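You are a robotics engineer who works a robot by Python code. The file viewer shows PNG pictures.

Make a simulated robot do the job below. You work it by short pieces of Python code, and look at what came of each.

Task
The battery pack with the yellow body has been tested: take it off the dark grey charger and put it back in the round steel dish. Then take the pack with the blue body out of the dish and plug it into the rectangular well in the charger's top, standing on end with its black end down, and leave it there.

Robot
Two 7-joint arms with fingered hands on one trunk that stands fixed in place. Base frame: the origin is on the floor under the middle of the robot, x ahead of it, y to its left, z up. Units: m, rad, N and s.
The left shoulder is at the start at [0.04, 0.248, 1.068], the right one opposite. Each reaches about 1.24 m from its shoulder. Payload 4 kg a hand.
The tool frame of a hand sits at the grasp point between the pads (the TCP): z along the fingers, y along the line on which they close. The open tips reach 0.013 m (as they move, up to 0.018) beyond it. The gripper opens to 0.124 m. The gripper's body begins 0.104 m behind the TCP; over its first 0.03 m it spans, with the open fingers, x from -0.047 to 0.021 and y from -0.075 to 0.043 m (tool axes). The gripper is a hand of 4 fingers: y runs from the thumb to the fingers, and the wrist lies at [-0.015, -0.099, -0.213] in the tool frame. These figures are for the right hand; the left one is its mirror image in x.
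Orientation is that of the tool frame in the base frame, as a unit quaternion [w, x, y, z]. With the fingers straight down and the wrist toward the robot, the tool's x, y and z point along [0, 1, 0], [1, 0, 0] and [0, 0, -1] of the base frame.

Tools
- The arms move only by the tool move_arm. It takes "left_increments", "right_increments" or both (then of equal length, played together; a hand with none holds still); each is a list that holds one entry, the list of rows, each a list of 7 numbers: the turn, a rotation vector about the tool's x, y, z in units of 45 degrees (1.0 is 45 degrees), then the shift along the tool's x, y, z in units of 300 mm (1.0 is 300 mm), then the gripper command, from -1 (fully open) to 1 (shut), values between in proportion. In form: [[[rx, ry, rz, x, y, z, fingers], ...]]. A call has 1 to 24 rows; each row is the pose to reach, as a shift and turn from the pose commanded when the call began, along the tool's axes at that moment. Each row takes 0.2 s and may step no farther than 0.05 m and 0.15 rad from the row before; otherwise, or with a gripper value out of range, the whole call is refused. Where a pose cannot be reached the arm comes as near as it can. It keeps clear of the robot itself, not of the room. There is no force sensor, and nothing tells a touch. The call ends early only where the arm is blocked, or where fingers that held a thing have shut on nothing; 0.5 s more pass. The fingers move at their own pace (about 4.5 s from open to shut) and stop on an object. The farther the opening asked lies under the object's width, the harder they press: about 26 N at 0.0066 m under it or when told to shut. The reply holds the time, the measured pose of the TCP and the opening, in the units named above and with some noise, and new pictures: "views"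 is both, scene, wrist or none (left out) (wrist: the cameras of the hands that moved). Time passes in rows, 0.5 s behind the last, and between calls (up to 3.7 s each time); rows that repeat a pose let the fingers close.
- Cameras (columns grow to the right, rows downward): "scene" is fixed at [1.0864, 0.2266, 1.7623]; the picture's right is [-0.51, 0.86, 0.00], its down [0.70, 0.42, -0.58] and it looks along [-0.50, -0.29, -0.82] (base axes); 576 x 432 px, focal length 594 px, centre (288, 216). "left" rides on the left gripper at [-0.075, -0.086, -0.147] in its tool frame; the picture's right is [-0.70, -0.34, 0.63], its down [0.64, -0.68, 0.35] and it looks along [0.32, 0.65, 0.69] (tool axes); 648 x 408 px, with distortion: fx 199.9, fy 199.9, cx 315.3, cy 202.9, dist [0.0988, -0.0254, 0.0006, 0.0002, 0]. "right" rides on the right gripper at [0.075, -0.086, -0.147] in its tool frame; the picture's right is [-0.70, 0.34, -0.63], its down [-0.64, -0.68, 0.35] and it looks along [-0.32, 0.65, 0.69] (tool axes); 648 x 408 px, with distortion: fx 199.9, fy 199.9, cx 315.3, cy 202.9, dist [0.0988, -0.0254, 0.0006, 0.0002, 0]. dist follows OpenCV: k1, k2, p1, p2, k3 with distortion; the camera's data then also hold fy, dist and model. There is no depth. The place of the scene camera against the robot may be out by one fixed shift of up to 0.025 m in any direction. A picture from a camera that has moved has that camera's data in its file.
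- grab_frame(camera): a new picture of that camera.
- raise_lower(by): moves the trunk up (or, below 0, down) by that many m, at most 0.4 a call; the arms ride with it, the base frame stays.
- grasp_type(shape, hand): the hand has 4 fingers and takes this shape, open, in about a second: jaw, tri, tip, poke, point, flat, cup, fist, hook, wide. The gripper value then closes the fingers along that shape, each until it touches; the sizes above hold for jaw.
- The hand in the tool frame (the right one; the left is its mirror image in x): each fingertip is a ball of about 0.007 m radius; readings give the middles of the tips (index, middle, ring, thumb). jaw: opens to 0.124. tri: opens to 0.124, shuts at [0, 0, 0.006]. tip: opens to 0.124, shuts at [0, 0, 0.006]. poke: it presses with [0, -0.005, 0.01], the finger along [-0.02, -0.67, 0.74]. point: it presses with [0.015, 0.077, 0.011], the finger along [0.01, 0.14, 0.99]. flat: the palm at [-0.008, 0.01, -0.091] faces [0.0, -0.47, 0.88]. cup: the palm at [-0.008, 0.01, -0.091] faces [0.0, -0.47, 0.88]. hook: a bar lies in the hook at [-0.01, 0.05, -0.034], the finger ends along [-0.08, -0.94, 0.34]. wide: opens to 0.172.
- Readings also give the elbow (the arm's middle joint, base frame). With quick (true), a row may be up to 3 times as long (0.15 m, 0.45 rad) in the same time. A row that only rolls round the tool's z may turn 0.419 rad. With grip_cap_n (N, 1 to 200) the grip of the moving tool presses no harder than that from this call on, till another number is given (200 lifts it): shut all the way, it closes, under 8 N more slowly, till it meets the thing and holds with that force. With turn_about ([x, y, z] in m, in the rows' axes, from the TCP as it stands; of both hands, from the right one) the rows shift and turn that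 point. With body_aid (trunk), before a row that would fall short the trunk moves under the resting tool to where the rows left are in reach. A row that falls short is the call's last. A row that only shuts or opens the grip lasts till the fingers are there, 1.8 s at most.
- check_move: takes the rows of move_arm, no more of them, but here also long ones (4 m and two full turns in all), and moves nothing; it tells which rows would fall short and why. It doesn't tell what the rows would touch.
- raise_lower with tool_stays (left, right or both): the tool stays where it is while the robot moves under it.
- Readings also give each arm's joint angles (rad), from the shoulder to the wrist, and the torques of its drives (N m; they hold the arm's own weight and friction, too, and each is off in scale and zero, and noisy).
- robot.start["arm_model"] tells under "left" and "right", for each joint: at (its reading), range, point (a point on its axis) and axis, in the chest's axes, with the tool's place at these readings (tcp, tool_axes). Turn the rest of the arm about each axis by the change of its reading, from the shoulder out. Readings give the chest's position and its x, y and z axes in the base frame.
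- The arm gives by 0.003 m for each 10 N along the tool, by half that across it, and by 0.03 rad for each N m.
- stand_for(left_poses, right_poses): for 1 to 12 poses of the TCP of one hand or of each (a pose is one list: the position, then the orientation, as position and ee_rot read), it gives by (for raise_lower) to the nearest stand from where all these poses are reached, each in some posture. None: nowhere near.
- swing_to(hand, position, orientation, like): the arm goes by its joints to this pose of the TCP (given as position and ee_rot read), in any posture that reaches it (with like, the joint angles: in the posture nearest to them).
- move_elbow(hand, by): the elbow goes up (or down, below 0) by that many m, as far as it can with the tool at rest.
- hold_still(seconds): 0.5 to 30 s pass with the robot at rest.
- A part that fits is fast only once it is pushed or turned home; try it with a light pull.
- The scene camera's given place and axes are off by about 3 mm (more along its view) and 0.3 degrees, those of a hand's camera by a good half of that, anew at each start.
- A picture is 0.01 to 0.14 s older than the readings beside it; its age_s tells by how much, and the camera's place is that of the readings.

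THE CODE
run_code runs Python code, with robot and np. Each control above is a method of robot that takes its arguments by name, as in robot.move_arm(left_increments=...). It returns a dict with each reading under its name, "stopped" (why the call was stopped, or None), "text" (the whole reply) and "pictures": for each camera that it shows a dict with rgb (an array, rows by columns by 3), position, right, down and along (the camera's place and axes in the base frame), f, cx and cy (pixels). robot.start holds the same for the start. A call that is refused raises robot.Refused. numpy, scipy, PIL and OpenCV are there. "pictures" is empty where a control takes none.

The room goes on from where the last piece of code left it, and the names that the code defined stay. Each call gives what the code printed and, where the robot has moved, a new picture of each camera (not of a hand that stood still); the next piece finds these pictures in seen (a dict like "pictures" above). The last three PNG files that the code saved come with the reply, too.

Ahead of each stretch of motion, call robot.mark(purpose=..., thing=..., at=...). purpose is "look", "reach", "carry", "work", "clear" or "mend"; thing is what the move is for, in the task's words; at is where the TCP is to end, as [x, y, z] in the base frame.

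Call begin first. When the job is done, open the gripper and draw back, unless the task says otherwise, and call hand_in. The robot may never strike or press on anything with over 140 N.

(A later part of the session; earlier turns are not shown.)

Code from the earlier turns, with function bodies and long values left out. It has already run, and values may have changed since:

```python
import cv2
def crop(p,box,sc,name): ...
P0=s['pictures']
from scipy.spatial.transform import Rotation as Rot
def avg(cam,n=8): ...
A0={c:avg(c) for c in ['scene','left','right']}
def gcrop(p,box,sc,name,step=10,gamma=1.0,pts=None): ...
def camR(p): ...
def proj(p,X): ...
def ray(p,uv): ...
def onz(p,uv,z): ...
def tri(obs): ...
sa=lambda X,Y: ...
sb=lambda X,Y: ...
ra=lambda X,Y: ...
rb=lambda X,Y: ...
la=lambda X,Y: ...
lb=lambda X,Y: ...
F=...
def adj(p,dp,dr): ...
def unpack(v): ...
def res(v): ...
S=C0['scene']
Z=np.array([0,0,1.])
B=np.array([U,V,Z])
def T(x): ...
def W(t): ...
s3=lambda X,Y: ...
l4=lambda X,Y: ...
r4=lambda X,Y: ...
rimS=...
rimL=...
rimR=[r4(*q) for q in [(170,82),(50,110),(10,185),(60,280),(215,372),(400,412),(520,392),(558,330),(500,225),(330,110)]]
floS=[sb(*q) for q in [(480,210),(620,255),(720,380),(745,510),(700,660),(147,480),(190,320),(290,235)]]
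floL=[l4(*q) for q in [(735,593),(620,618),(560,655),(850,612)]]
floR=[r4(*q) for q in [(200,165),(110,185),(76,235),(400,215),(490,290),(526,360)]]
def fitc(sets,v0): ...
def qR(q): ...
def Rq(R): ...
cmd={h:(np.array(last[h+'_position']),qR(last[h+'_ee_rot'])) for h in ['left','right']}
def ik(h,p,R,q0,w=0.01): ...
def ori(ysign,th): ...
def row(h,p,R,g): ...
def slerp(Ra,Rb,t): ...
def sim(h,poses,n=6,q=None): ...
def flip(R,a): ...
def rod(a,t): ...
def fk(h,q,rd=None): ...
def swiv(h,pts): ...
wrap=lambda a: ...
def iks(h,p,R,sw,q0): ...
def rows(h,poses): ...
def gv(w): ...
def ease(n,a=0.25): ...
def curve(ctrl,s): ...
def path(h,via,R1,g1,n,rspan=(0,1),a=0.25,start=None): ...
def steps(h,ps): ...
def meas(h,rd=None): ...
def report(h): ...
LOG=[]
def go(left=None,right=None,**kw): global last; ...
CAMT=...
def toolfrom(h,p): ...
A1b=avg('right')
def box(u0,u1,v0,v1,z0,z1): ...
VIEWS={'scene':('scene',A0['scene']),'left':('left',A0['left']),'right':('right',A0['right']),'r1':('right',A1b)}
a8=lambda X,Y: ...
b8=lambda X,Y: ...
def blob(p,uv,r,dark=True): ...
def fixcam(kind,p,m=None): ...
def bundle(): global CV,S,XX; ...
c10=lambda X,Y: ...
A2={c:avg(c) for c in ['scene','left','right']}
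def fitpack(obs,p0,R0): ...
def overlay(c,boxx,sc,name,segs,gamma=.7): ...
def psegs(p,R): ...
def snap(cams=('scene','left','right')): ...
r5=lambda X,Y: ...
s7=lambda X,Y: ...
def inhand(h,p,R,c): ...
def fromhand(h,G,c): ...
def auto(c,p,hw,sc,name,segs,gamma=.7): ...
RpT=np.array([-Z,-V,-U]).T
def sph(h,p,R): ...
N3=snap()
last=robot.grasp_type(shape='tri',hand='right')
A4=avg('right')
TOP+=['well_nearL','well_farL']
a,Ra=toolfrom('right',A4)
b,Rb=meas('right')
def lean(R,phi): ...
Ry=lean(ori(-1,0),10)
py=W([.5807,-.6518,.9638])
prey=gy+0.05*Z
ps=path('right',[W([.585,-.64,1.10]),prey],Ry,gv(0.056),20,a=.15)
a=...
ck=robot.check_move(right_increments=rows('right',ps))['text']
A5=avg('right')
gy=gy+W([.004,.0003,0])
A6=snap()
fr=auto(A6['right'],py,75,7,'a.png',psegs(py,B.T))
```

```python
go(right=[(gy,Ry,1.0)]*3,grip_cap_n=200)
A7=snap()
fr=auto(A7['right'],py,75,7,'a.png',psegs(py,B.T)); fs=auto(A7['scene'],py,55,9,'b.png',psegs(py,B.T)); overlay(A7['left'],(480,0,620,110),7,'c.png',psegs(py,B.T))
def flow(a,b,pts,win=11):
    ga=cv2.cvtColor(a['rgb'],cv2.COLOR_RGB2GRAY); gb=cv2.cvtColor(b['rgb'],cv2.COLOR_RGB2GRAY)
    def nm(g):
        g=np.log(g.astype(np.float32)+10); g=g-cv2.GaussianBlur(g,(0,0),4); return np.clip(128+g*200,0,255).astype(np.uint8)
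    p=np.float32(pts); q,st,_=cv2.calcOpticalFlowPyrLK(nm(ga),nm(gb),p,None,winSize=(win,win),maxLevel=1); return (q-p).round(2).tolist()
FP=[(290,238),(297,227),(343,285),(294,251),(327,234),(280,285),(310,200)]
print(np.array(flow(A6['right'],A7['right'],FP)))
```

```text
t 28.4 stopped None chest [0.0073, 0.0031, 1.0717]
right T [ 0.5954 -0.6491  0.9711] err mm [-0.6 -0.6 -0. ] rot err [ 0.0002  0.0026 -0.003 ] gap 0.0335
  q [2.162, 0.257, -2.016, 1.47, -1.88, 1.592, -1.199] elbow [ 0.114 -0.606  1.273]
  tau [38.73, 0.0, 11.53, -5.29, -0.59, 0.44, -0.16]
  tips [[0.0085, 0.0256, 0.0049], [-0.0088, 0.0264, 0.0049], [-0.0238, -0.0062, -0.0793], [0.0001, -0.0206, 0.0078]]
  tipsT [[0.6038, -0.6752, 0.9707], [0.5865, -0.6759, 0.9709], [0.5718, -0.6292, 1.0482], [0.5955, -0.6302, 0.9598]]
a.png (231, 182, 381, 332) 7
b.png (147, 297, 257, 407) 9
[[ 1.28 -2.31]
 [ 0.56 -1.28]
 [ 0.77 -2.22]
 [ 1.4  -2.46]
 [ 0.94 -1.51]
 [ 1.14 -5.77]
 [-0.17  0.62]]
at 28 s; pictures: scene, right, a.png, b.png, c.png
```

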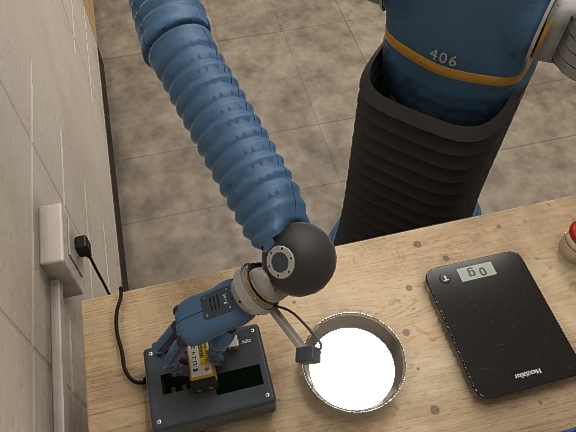

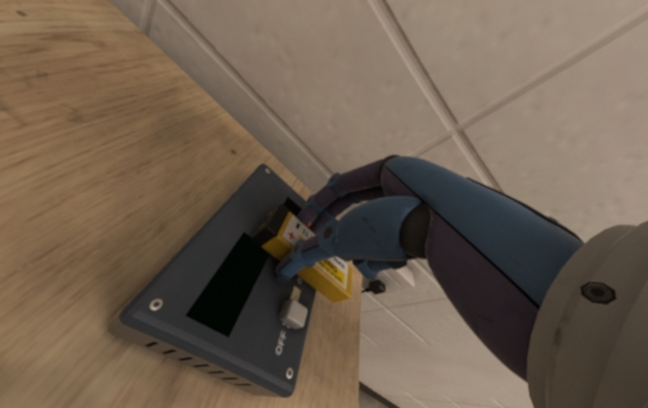

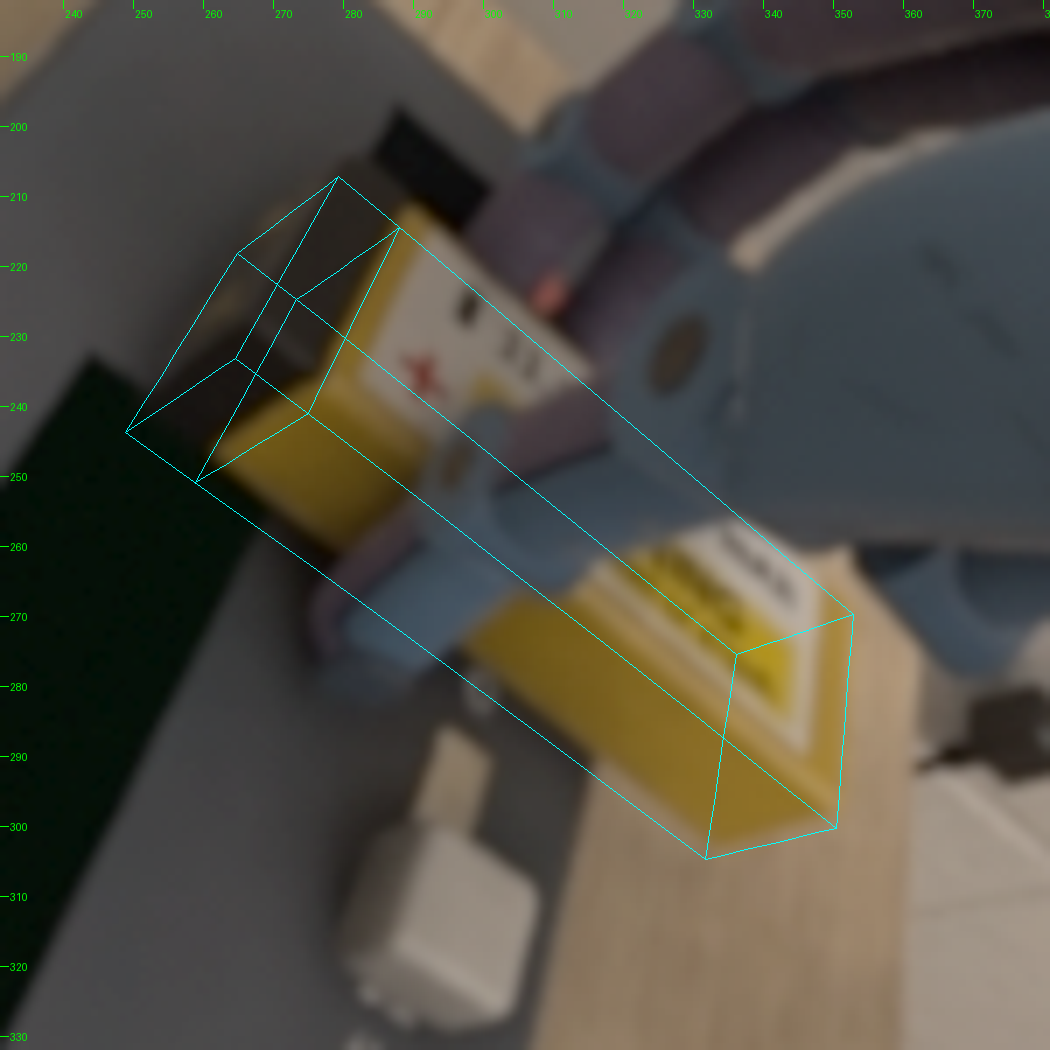

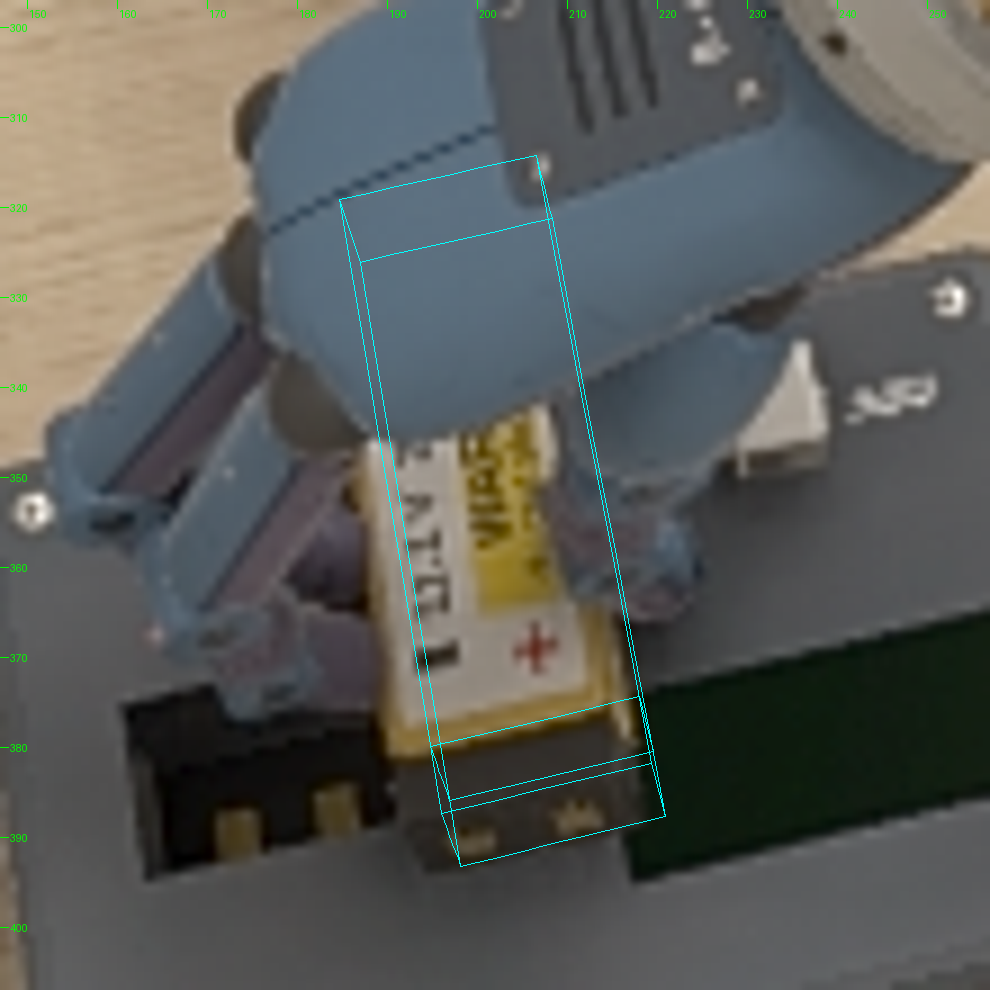

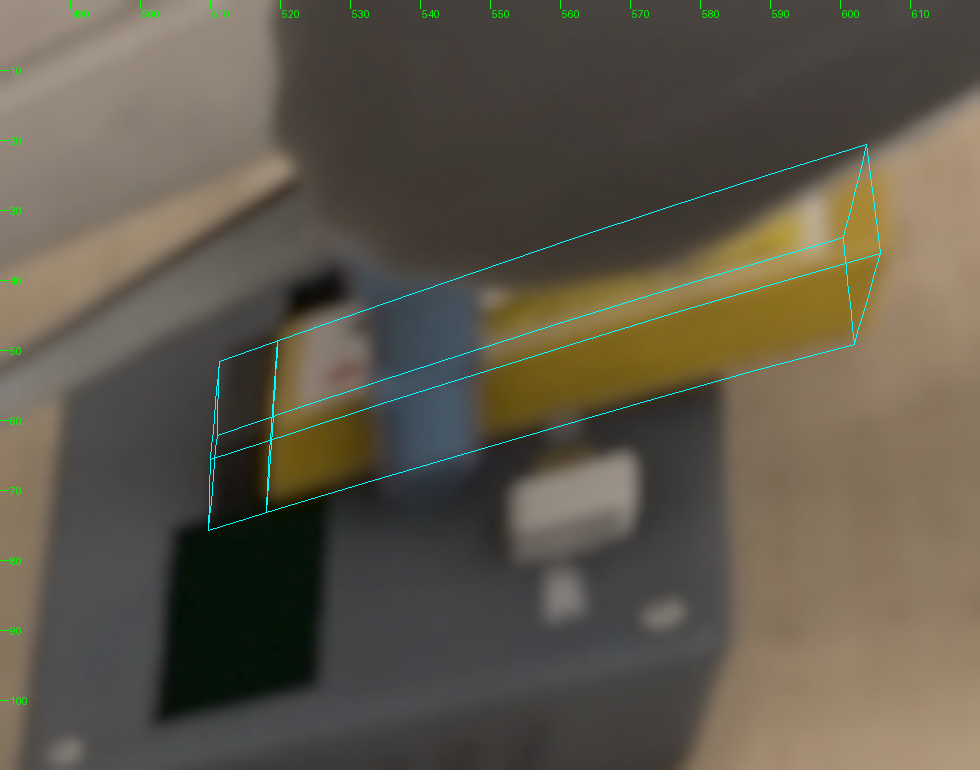

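```python
bundle()
def dishfit(c):
    g=c['rgb'].min(2); m=(g>245).astype(np.uint8); m[:300]=0; m[:,:290]=0; m[:,420:]=0
    n,lab,st,cen=cv2.connectedComponentsWithStats(m); k=1+np.argmax(st[1:,4]); return T(onz(S,cen[k]+.5,.914))
dc=dishfit(A7['scene']); print('dish',dc)
put=W([dc[0]+.0148,dc[1]+.0062,T(gy)[2]-.0372])
robot.mark(purpose='carry',thing='the battery pack with the yellow body',at=[float(x) for x in put])
go(right=path('right',[gy+0.035*Z],Ry,1.0,5))
A8=snap(); print(np.array(flow(A7['right'],A8['right'],FP)))
gcrop(A8['right'],(231,182,381,332),7,'a.png',gamma=.7); gcrop(A8['scene'],(147,297,257,407),9,'b.png',gamma=.7)
```

```text
35.09071867241771 {'scene': array([-0.0091,  0.0016,  0.0079, -0.0007, -0.0005, -0.0063]), 'left': array([0.0002, 0.0016, 0.0008, 0.0007, 0.0004, 0.0007]), 'right': array([ 0.0004,  0.0003,  0.0016,  0.0004,  0.0012, -0.0017])}
[[-0.0001  0.0003 -0.0003 -0.     -0.     -0.0003]
 [-0.0001  0.0005 -0.      0.0005  0.      0.0009]
 [ 0.      0.0004 -0.0003  0.0004 -0.0001  0.0002]
 [-0.0003 -0.0001  0.0009  0.0006  0.0002  0.0007]
 [ 0.0005 -0.001  -0.0003 -0.0005 -0.0001 -0.0008]]
scr_nearL [ 0.5594 -0.5753  0.9509]
scr_farL [ 0.6572 -0.5753  0.951 ]
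scr_farR [ 0.6575 -0.7234  0.9511]
scr_nearR [ 0.5597 -0.7236  0.9511]
plus [ 0.5845 -0.7029  0.9515]
disp_far [ 0.6402 -0.5772  0.9511]
disp_near [ 0.6121 -0.5776  0.9515]
well_nearR [ 0.5951 -0.7138  0.9508]
well_farR [ 0.6224 -0.7136  0.9507]
yplus [ 0.611  -0.6445  0.975 ]
yminus [ 0.6091 -0.6588  0.9752]
bplus [ 0.6577 -0.4324  0.9372]
bminus [ 0.6557 -0.4471  0.9375]
sw [ 0.5731 -0.6066  0.9617]
k1 [ 0.5048 -0.4982  0.8989]
k2 [ 0.4498 -0.4566  0.8989]
k3 [ 0.5969 -0.3426  0.899 ]
k4 [ 0.7194 -0.3447  0.899 ]
well_nearL [ 0.5944 -0.675   0.9511]
well_farL [ 0.6229 -0.6751  0.9509]
y_lnm [ 0.5383 -0.666   0.9754]
y_lnp [ 0.538  -0.6376  0.9753]
dish [ 0.6393 -0.4431  0.914 ]
t 29.9 stopped None chest [0.0076, 0.003, 1.0716]
right T [ 0.5953 -0.6492  1.0077] err mm [-0.7 -0.7  1.6] rot err [ 0.0012 -0.0001 -0.0046] gap 0.0322
  q [2.194, 0.258, -1.997, 1.454, -1.857, 1.611, -1.237] elbow [ 0.11  -0.605  1.29 ]
  tau [40.19, 0.31, 14.37, -5.75, -1.11, 0.46, -0.31]
  tips [[0.0086, 0.0276, 0.0046], [-0.0098, 0.0263, 0.0048], [-0.0238, -0.0062, -0.0793], [-0.0012, -0.0206, 0.0076]]
  tipsT [[0.6038, -0.6772, 1.0079], [0.5854, -0.6759, 1.0075], [0.5716, -0.6293, 1.0847], [0.5942, -0.6302, 0.9967]]
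[[ 0.96 -0.47]
 [ 0.65 -0.04]
 [-0.61  1.05]
 [ 0.46 -0.47]
 [ 0.45 -0.6 ]
 [ 4.92 -0.24]
 [-9.42 16.48]]
at 30 s; pictures: scene, right, a.png, b.png
```

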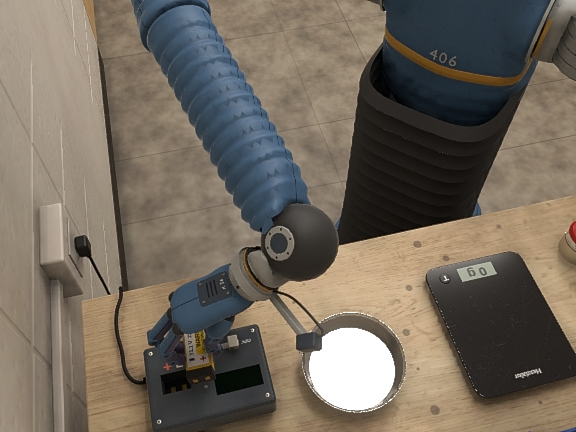

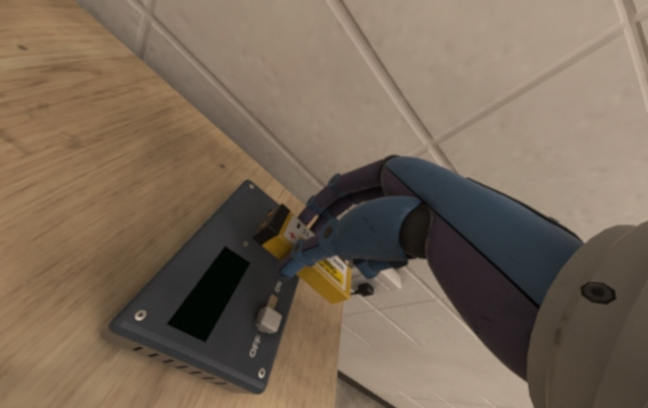

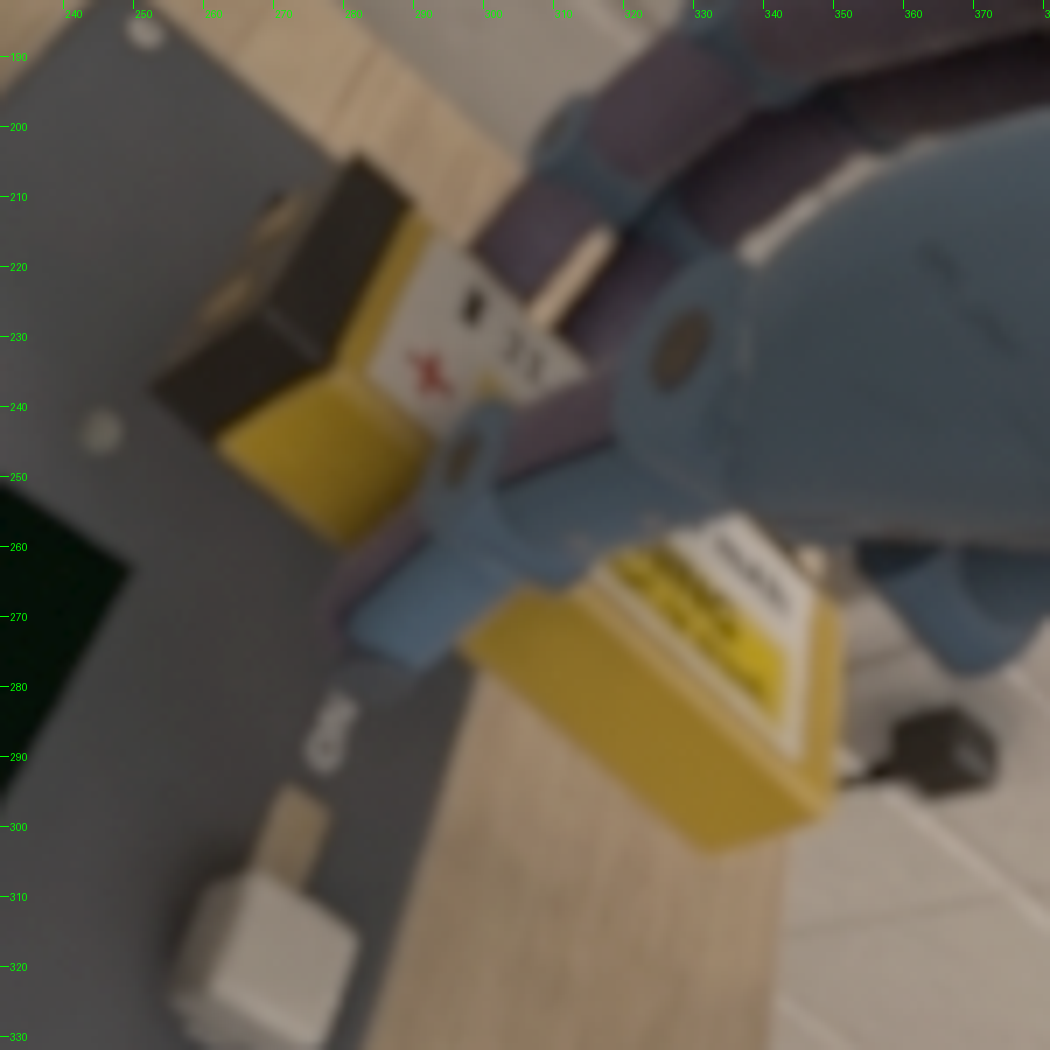

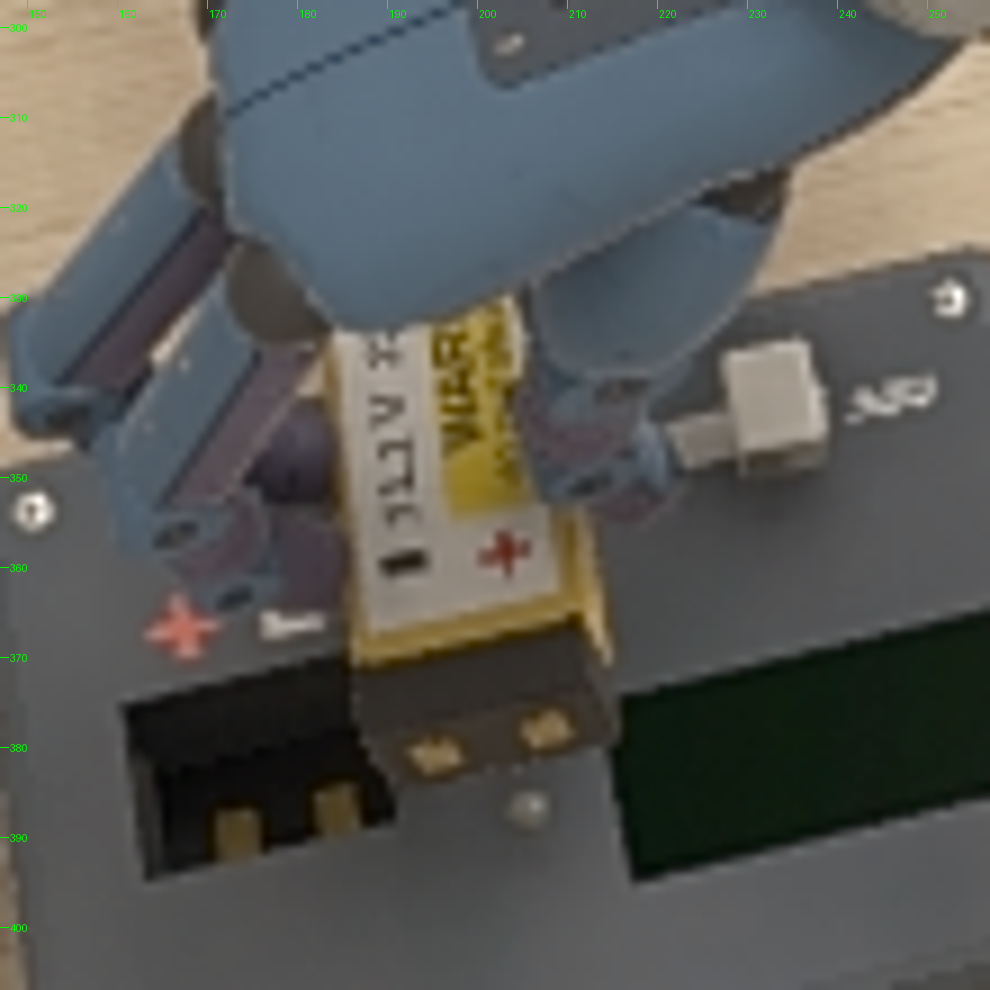

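```python
dc=dishfit(N3['scene']); print(dc,T(onz(S,(352.8,361),.94)))
assert abs(dc[0]-.633)<.004 and abs(dc[1]+.444)<.004
put=W([dc[0]+.0148,dc[1]+.0062,T(gy)[2]-.0370])
robot.mark(purpose='carry',thing='the battery pack with the yellow body',at=[float(x) for x in put])
ps=path('right',[W([.62,-.55,1.015]),put+.075*Z,put+.04*Z,put],Ry,1.0,16,a=.35)
print([T(p[0]).round(3).tolist() for p in ps])
ck=robot.check_move(right_increments=rows('right',ps))['text']; print(ck)
if ck.startswith('every'):
    go(right=ps)
    A9=snap(); print(np.array(flow(A8['right'],A9['right'],FP)))
    gcrop(A9['right'],(231,182,381,332),7,'a.png',gamma=.7); gcrop(A9['scene'],(295,305,410,420),9,'b.png',gamma=.7)
```

```text
[ 0.638  -0.4447  0.914 ] [ 0.6356 -0.4453  0.94  ]
Traceback (most recent call last):
  File "code26", line 2, in <module>
    assert abs(dc[0]-.633)<.004 and abs(dc[1]+.444)<.004
           ^^^^^^^^^^^^^^^^^^^^^^^^^^^^^^^^^^^^^^^^^^^^^
AssertionError
at 30 s; pictures: none, as the robot has not moved
```

```python
print('orig rim',fitc([(S,rimS),(CV['left'],rimL),(CV['right'],rimR)],[.63,-.44,.94,.08]),'floor',fitc([(S,floS),(CV['left'],floL),(CV['right'],floR)],[.63,-.44,.92,.07]))
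dc=np.array([.6355,-.4448])
put=W([dc[0]+.0148,dc[1]+.0062,T(gy)[2]-.0370])
robot.mark(purpose='carry',thing='the battery pack with the yellow body',at=[float(x) for x in put])
ps=path('right',[W([.62,-.55,1.015]),put+.075*Z,put+.04*Z,put],Ry,1.0,16,a=.35)
print([T(p[0]).round(3).tolist() for p in ps])
ck=robot.check_move(right_increments=rows('right',ps))['text']; print(ck)
if ck.startswith('every'):
    go(right=ps)
    A9=snap(); print(np.array(flow(A8['right'],A9['right'],FP)))
    gcrop(A9['right'],(231,182,381,332),7,'a.png',gamma=.7); gcrop(A9['scene'],(295,305,410,420),9,'b.png',gamma=.7)
```

```text
orig rim (array([ 0.6302, -0.4393,  0.9396,  0.0746]), np.float64(0.0009753937323232122)) floor (array([ 0.63  , -0.4399,  0.9135,  0.0633]), np.float64(0.0009449654841489248))
[[0.597, -0.645, 1.006], [0.599, -0.637, 1.007], [0.602, -0.625, 1.008], [0.606, -0.608, 1.009], [0.611, -0.586, 1.011], [0.618, -0.562, 1.012], [0.624, -0.537, 1.013], [0.63, -0.512, 1.013], [0.637, -0.487, 1.012], [0.644, -0.462, 1.008], [0.65, -0.44, 0.998], [0.65, -0.439, 0.976], [0.65, -0.439, 0.959], [0.65, -0.439, 0.946], [0.65, -0.439, 0.938], [0.65, -0.439, 0.934]]
every row is in reach
right fingertips at the last pose, as now bent (base frame): [[0.795, 0.135, 0.934], [0.782, 0.123, 0.934], [0.739, 0.146, 1.011], [0.757, 0.161, 0.923]]
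t 33.6 stopped None chest [0.0074, 0.0032, 1.0712]
right T [ 0.6488 -0.4386  0.9349] err mm [-1.5 -0.   0.8] rot err [ 0.002   0.0019 -0.0029] gap 0.0321
  q [2.128, 0.002, -1.939, 1.497, -1.792, 1.738, -0.953] elbow [ 0.219 -0.521  1.261]
  tau [37.56, 4.25, 15.05, -5.14, -0.81, 0.8, -0.27]
  tips [[0.0086, 0.0276, 0.0046], [-0.0098, 0.0263, 0.0048], [-0.0238, -0.0062, -0.0793], [-0.0012, -0.0206, 0.0076]]
  tipsT [[0.6573, -0.4666, 0.9351], [0.6389, -0.4653, 0.9347], [0.6252, -0.4188, 1.012], [0.6476, -0.4196, 0.9239]]
[[-0.46  0.23]
 [-0.26  0.04]
 [ 1.17 -0.57]
 [ 0.18 -0.34]
 [ 0.04 -0.18]
 [ 3.79 14.03]
 [-0.21 -0.16]]
at 34 s; pictures: scene, right, a.png, b.png
```

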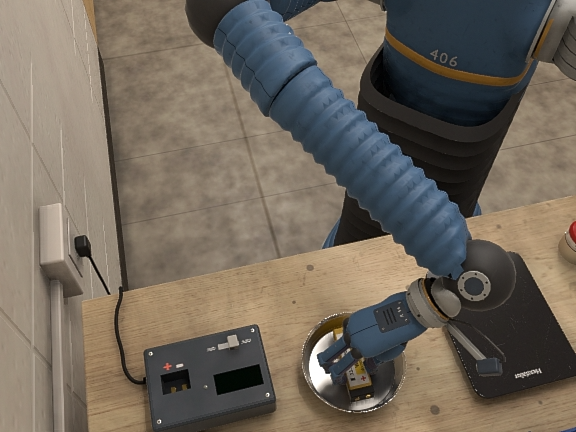

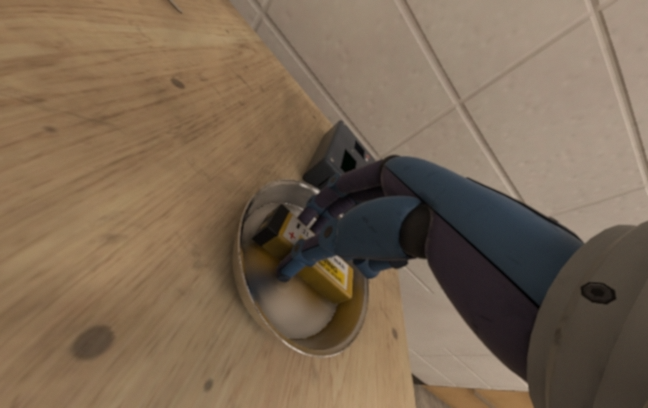

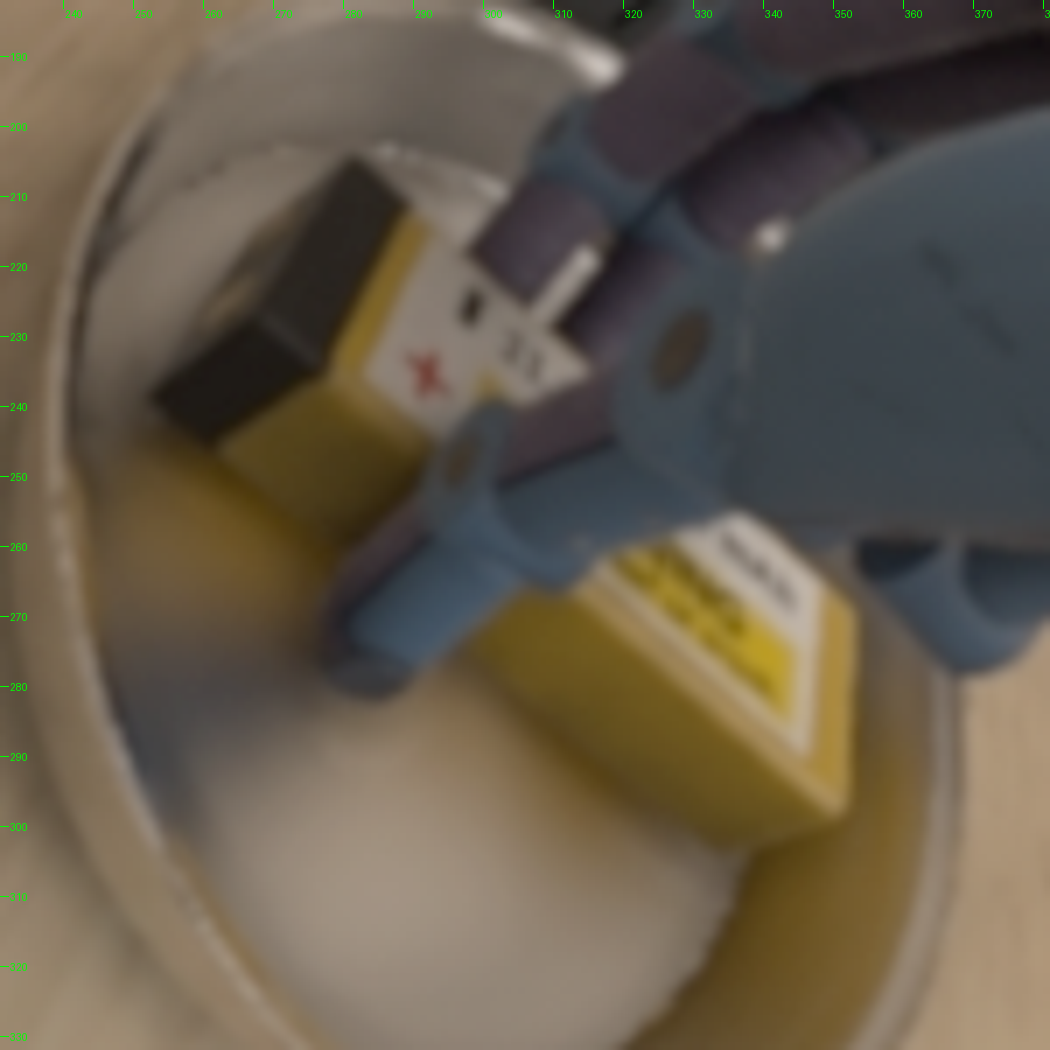

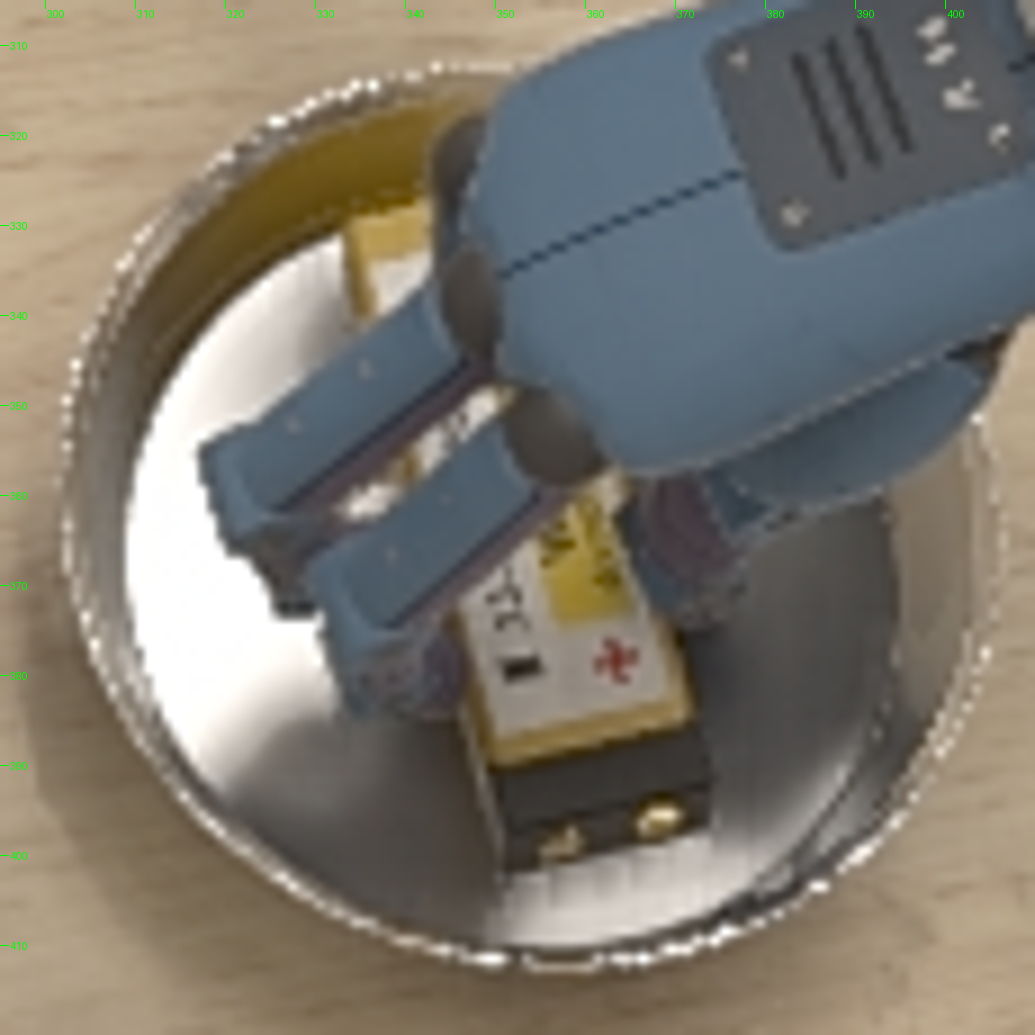

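```python
c=CV['r4']
q=[T(onz(c,uv,.023)) for uv in [(290.0,5.4),(296.8,8.6),(291.9,0),(299.8,0)]]; print(np.round(q,3))
ax=(q[0]-q[2])/np.linalg.norm(q[0]-q[2])+(q[1]-q[3])/np.linalg.norm(q[1]-q[3]); ax/=np.linalg.norm(ax); print(ax,np.degrees(np.arctan2(ax[1],ax[0])), np.degrees(np.arctan2(*(q[1]-q[0])[1::-1]))-90)
pb=W((q[0]+q[1])/2-ax*.0378); pb[2]=.012; print(pb,T(pb))
print('base corners',[onz(c,uv,.03).round(3) for uv in [(318,55),(332,50),(400,66),(309,130)]])
def Rz(a): return Rot.from_rotvec([0,0,np.radians(a)]).as_matrix()
yaw=np.degrees(np.arctan2(ax[1],ax[0]))
q0=np.array(last['right_joint angles'])
for name,R in [('index to black',Rz(yaw)@lean(ori(-1,0),10)),('index to blue',Rz(yaw+180)@lean(ori(-1,0),10))]:
    print(name,T(pb+R@[-.015,-.099,-.213])); q=np.array([.3,.3,-.8,1,-1.5,.5,0])
    for sw in [170,135,90,45,0]:
        q,e=iks('right',pb+[0,0,.008],R,np.radians(sw),q); pts=fk('right',q)[2]
        print('    ',sw,q.round(2),round(e,3),T(pts[3]).round(2))
gcrop(A9['right'],(0,0,648,408),2,'a.png',step=50,gamma=.6)
gcrop(A0['right'],(0,150,400,408),3,'b.png',step=50,gamma=.6)
```

```text
[[ 0.063 -0.522  0.023]
 [ 0.044 -0.498  0.023]
 [ 0.046 -0.529  0.023]
 [ 0.017 -0.51   0.023]]
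[0.9214 0.3887 0.    ] 22.87299600074203 38.57926196671929
[ 0.3844 -0.3578  0.012 ] [ 0.0188 -0.5249  0.012 ]
base corners [array([ 0.261, -0.185,  0.03 ]), array([ 0.188, -0.214,  0.03 ]), array([-0.28 , -0.199,  0.03 ]), array([0.257, 0.174, 0.03 ])]
index to black [-0.0473 -0.4068  0.2046]
     170 [ 0.88  0.33 -2.74  1.13  3.07  1.15 -0.09] 0.0 [-0.03 -0.53  0.68]
     135 [ 0.66  0.56 -2.11  1.13  2.73  1.07 -0.45] 0.0 [-0.17 -0.53  0.66]
     90 [ 0.19  0.59 -1.17  1.13  2.32  0.81 -0.89] 0.0 [-0.31 -0.41  0.62]
     45 [-0.11  0.3  -0.35  1.13  1.98  0.45 -1.28] 0.0 [-0.31 -0.24  0.58]
     0 [-0.12 -0.1   0.33  1.13  2.25  0.04 -2.22] 0.0 [-0.19 -0.1   0.56]
index to blue [ 0.0849 -0.643   0.2046]
     170 [ 0.87  0.24 -2.74  0.48 -0.12  1.1   0.07] 0.0 [-0.01 -0.5   0.66]
     135 [ 0.77  0.35 -2.12  0.48 -0.78  1.16  0.22] 0.0 [-0.05 -0.5   0.65]
     90 [ 0.59  0.37 -1.29  0.48 -1.57  1.34  0.3 ] 0.0 [-0.1  -0.47  0.62]
     45 [ 0.45  0.26 -0.48  0.48 -2.32  1.51  0.23] 0.0 [-0.1  -0.41  0.59]
     0 [ 0.43  0.08  0.29  0.48 -3.08  1.59  0.06] 0.0 [-0.06 -0.37  0.58]
at 34 s; pictures: a.png, b.png
```

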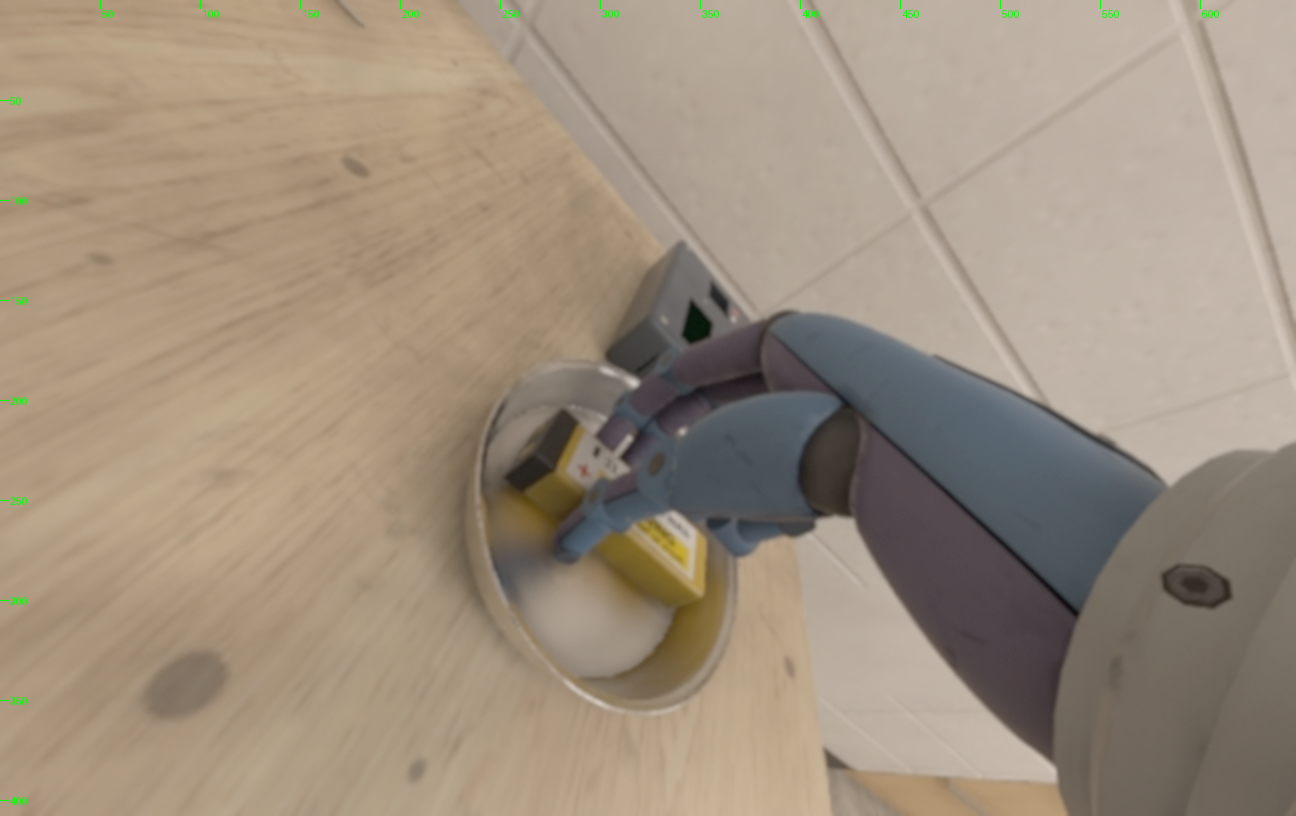

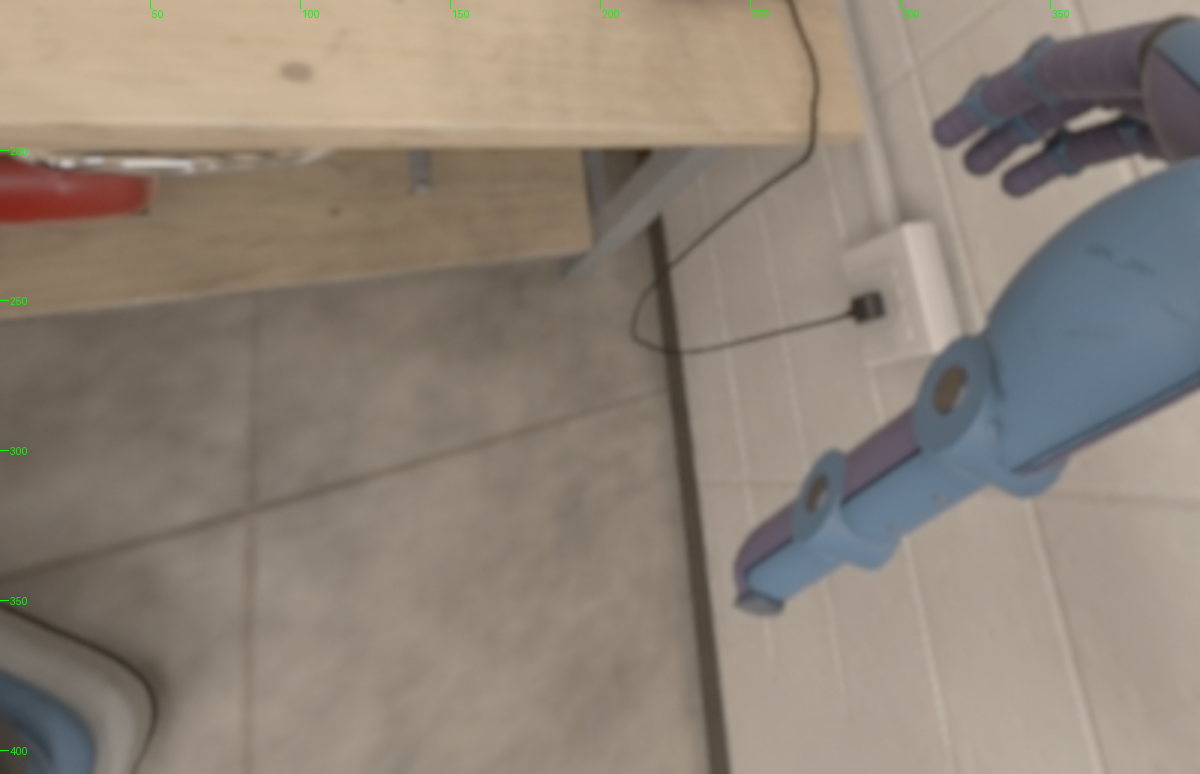

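```python
def Gdes(th,phi):
    # tool axes in pack frame, index toward the blue end, thumb on the minus side
    t=np.radians(th); z=np.array([np.sin(t),0,-np.cos(t)]); y=np.array([0,1.,0]); R=np.array([np.cross(y,z),y,z]).T
    return Rot.from_rotvec([np.radians(phi),0,0]).as_matrix()@R
print(Gdes(15,8))
for th in (8,15,22):
  for zz in (1.04,.99):
    R=RpT@Gdes(th,12); q=np.array([2.4,.3,-2.6,1.8,-2.8,.8,.6]); print(th,zz)
    for sw in [150,135,120,105,90,60]:
        q,e=iks('right',W([.603,-.69,zz]),R,np.radians(sw),q); print('    ',sw,q.round(2),round(e,3))
Rf=Rz(yaw)@B.T@Gdes(15,8); q=np.array([.6,.3,-1.2,.5,-1.5,1.3,0])
for sw in [135,90,45]:
    q,e=iks('right',pb+[0,0,.008]-.016*W(ax),Rf,np.radians(sw),q); print('floor',sw,q.round(2),round(e,3))
```

```text
[[-0.9659  0.      0.2588]
 [ 0.036   0.9903  0.1344]
 [-0.2563  0.1392 -0.9565]]
8 1.04
     150 [ 2.45  0.23 -2.62  1.86 -2.79  1.08  0.8 ] 0.0
     135 [ 2.33  0.39 -2.41  1.86 -2.83  1.15  0.57] 0.0
     120 [ 2.16  0.53 -2.17  1.86 -2.89  1.21  0.34] 0.0
     105 [ 1.95  0.62 -1.89  1.86 -2.97  1.25  0.12] 0.0
     90 [ 1.7   0.65 -1.57  1.86 -3.05  1.28 -0.11] 0.0
     60 [ 1.24  0.53 -0.97  1.86  3.07  1.29 -0.56] 0.0
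8 0.99
     150 [ 2.38  0.22 -2.63  1.85 -2.84  1.13  0.84] 0.0
     135 [ 2.26  0.38 -2.43  1.85 -2.9   1.19  0.62] 0.0
     120 [ 2.1   0.52 -2.19  1.85 -2.96  1.23  0.39] 0.0
     105 [ 1.88  0.61 -1.91  1.85 -3.04  1.26  0.16] 0.0
     90 [ 1.64  0.65 -1.59  1.85 -3.12  1.28 -0.06] 0.0
     60 [ 1.17  0.53 -0.99  1.85  3.    1.25 -0.51] 0.0
15 1.04
     150 [ 2.49  0.23 -2.61  1.85 -2.67  0.98  0.65] 0.0
     135 [ 2.36  0.4  -2.4   1.85 -2.7   1.08  0.42] 0.0
     120 [ 2.19  0.53 -2.16  1.85 -2.75  1.17  0.21] 0.0
     105 [ 1.98  0.61 -1.87  1.85 -2.82  1.24 -0.01] 0.0
     90 [ 1.73  0.64 -1.56  1.85 -2.91  1.3  -0.23] 0.0
     60 [ 1.27  0.52 -0.97  1.85 -3.1   1.36 -0.67] 0.0
15 0.99
     150 [ 2.42  0.22 -2.62  1.85 -2.73  1.03  0.71] 0.0
     135 [ 2.29  0.38 -2.42  1.85 -2.77  1.12  0.48] 0.0
     120 [ 2.13  0.52 -2.18  1.85 -2.83  1.19  0.26] 0.0
     105 [ 1.91  0.61 -1.89  1.85 -2.9   1.25  0.03] 0.0
     90 [ 1.67  0.64 -1.58  1.85 -2.98  1.29 -0.19] 0.0
     60 [ 1.21  0.53 -0.98  1.85  3.12  1.32 -0.63] 0.0
22 1.04
     150 [ 2.51  0.23 -2.6   1.83 -2.53  0.9   0.48] 0.0
     135 [ 2.39  0.39 -2.39  1.83 -2.55  1.02  0.26] 0.0
     120 [ 2.22  0.52 -2.15  1.83 -2.61  1.14  0.06] 0.0
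     105 [ 2.    0.61 -1.86  1.83 -2.68  1.24 -0.15] 0.0
     90 [ 1.76  0.63 -1.55  1.83 -2.77  1.33 -0.35] 0.0
     60 [ 1.31  0.51 -0.96  1.83 -3.    1.44 -0.77] 0.0
22 0.99
     150 [ 2.45  0.22 -2.61  1.83 -2.6   0.95  0.55] 0.0
     135 [ 2.32  0.38 -2.41  1.83 -2.63  1.06  0.33] 0.0
     120 [ 2.16  0.51 -2.16  1.83 -2.68  1.16  0.11] 0.0
     105 [ 1.94  0.6  -1.88  1.83 -2.76  1.24 -0.1 ] 0.0
     90 [ 1.7   0.63 -1.57  1.83 -2.85  1.32 -0.31] 0.0
     60 [ 1.25  0.52 -0.98  1.83 -3.06  1.4  -0.74] 0.0
floor 135 [ 0.73  0.45 -1.99  0.53 -0.68  1.11 -0.07] 0.0
floor 90 [ 0.51  0.45 -1.13  0.53 -1.48  1.3   0.04] 0.0
floor 45 [ 0.37  0.3  -0.32  0.53 -2.23  1.5  -0.02] 0.0
at 34 s; pictures: none, as the robot has not moved
```

```python
yaw=27.
Rf=Rz(yaw)@B.T@Gdes(15,7)
p0=cmd['right'][0]; go_open=gv(0.052)
R1=Rz(-95)@Ry
p1=W([.20,-.52,.97])
ps1=[(p0,Ry,go_open)]+path('right',[p0+.075*Z,W([.55,-.455,1.02]),W([.28,-.51,1.02]),p1],R1,go_open,20,rspan=(.2,1),a=.2)
print(steps('right',ps1))
p2=W([.03,-.525,.17])
ps2=path('right',[W([.11,-.525,.88]),W([.06,-.525,.5]),p2],Rf,gv(0.06),24,rspan=(0,.7),a=.2,start=(p1,R1))
print(max(np.linalg.norm(a[0]-b[0]) for a,b in zip(ps2,ps2[1:])))
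lb_=sph('left',*meas('left'))
for p,R,g in (ps1+ps2)[::2]:
    a=sph('right',p,R)
    tb=min(np.hypot(max(0,.417-T(x)[0]),max(0,x[2]-.9))-r for x,r in a)
    print(T(p).round(2),'hands',round(min(np.linalg.norm(x-y)-r-s for x,r in a for y,s in lb_),3),'minV',round(min(T(x)[1]-r for x,r in a),3),'table',round(tb,3))
allp=(ps1+ps2)[::2]
print(robot.check_move(right_increments=rows('right',allp))['text'])
sim('right',[x[:2] for x in allp[2::2]],n=3)
```

```text
(np.float64(0.031809169655944824), 0.12645384299836948)
0.04225426464878349
[ 0.65 -0.44  0.93] hands 0.052 minV -0.532 table -0.026
[ 0.65 -0.44  0.95] hands 0.041 minV -0.533 table -0.007
[ 0.63 -0.44  1.  ] hands 0.034 minV -0.536 table 0.04
[ 0.57 -0.45  1.02] hands 0.071 minV -0.544 table 0.057
[ 0.51 -0.46  1.02] hands 0.103 minV -0.55 table 0.059
[ 0.45 -0.48  1.02] hands 0.142 minV -0.554 table 0.06
[ 0.39 -0.49  1.02] hands 0.189 minV -0.555 table 0.063
[ 0.32 -0.5   1.01] hands 0.244 minV -0.56 table 0.087
[ 0.26 -0.51  1.  ] hands 0.307 minV -0.589 table 0.116
[ 0.22 -0.52  0.98] hands 0.362 minV -0.619 table 0.141
[ 0.2  -0.52  0.97] hands 0.383 minV -0.629 table 0.151
[ 0.19 -0.52  0.95] hands 0.403 minV -0.635 table 0.16
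[ 0.15 -0.52  0.91] hands 0.453 minV -0.649 table 0.186
[ 0.12 -0.52  0.83] hands 0.523 minV -0.665 table 0.173
[ 0.1  -0.52  0.75] hands 0.593 minV -0.678 table 0.174
[ 0.08 -0.52  0.67] hands 0.662 minV -0.687 table 0.198
[ 0.07 -0.52  0.58] hands 0.735 minV -0.692 table 0.229
[ 0.06 -0.52  0.5 ] hands 0.812 minV -0.694 table 0.261
[ 0.05 -0.52  0.42] hands 0.89 minV -0.704 table 0.293
[ 0.05 -0.52  0.33] hands 0.95 minV -0.704 table 0.302
[ 0.04 -0.52  0.25] hands 1.012 minV -0.704 table 0.31
[ 0.03 -0.52  0.19] hands 1.056 minV -0.704 table 0.315
[ 0.03 -0.52  0.17] hands 1.072 minV -0.704 table 0.317
every row is in reach
right fingertips at the last pose, as now bent (base frame): [[0.364, -0.348, 0.167], [0.371, -0.332, 0.171], [0.409, -0.353, 0.251], [0.411, -0.353, 0.16]]
[ 2.19  0.04 -1.9   1.51 -1.76  1.77 -1.01] 0.0 elb [ 0.2  -0.52  1.29] wr [ 0.62 -0.31  1.19]
[ 2.25  0.18 -1.9   1.7  -1.55  1.98 -0.66] 0.0 elb [ 0.14 -0.56  1.32] wr [ 0.55 -0.33  1.21]
[ 2.38  0.29 -2.05  1.83 -1.16  2.01 -0.21] 0.0 elb [ 0.06 -0.58  1.37] wr [ 0.48 -0.39  1.21]
[ 2.45  0.48 -2.19  1.98 -0.87  1.96  0.2 ] 0.0 elb [-0.03 -0.61  1.37] wr [ 0.39 -0.47  1.19]
[ 2.47  0.59 -2.29  2.05 -0.77  1.88  0.4 ] 0.0 elb [-0.09 -0.63  1.36] wr [ 0.34 -0.52  1.16]
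[ 2.44  0.7  -2.37  2.14 -0.8   1.75  0.49] 0.0 elb [-0.13 -0.66  1.32] wr [ 0.28 -0.54  1.1 ]
[ 2.25  0.85 -2.51  2.17 -0.92  1.46  0.61] 0.0 elb [-0.18 -0.7   1.23] wr [ 0.2  -0.59  0.95]
[ 1.97  0.91 -2.56  2.04 -0.97  1.15  0.62] 0.0 elb [-0.19 -0.72  1.12] wr [ 0.14 -0.63  0.78]
[ 1.61  0.92 -2.49  1.8  -0.85  0.89  0.49] 0.0 elb [-0.19 -0.72  1.01] wr [ 0.07 -0.65  0.61]
[ 1.28  0.77 -2.38  1.46 -0.76  0.84  0.28] 0.0 elb [-0.15 -0.69  0.88] wr [ 0.06 -0.65  0.44]
[ 1.12  0.69 -2.32  1.24 -0.7   0.87  0.17] 0.0 elb [-0.13 -0.66  0.81] wr [ 0.05 -0.65  0.37]
at 34 s; pictures: scene
```

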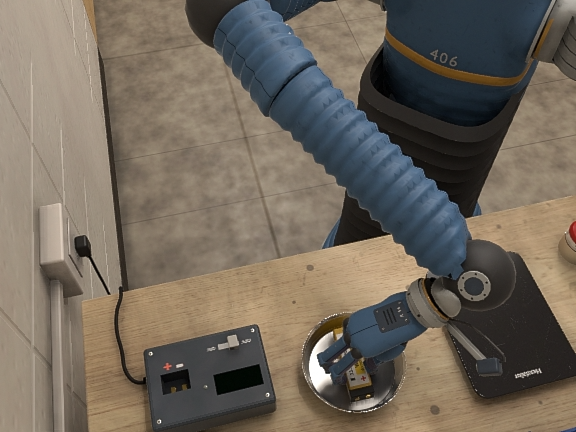

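```python
robot.mark(purpose='clear',thing='the battery pack with the yellow body',at=[float(x) for x in p1])
go(right=ps1)
A10=snap()
ck=robot.check_move(right_increments=rows('right',ps2))['text']; print(ck)
print(proj(A10['right'],pb))
gcrop(A10['scene'],(130,290,420,432),4,'b.png',gamma=.8,step=20)
```

```text
t 39.3 stopped None chest [0.0064, 0.0004, 1.0717]
right T [ 0.1984 -0.5192  0.9711] err mm [-1.6  0.8  1.1] rot err [-0.0019 -0.0005 -0.0042] gap 0.0521
  q [2.525, 0.562, -2.34, 2.066, -0.744, 1.84, 0.377] elbow [-0.09  -0.619  1.379]
  tau [25.65, -8.09, 10.14, -4.96, 0.65, 0.93, -0.25]
  tips [[0.0088, 0.0328, 0.0047], [-0.0077, 0.0333, 0.0039], [-0.024, -0.0099, -0.0669], [-0.0002, -0.0341, 0.0059]]
  tipsT [[0.1646, -0.5249, 0.9722], [0.1658, -0.5084, 0.973], [0.2218, -0.4971, 1.0352], [0.2309, -0.522, 0.9594]]
every row is in reach
right fingertips at the last pose, as now bent (base frame): [[0.358, -0.347, 0.167], [0.363, -0.331, 0.171], [0.412, -0.35, 0.239], [0.424, -0.359, 0.16]]
[[155.6812 291.5188]]
at 39 s; pictures: scene, right, b.png
```

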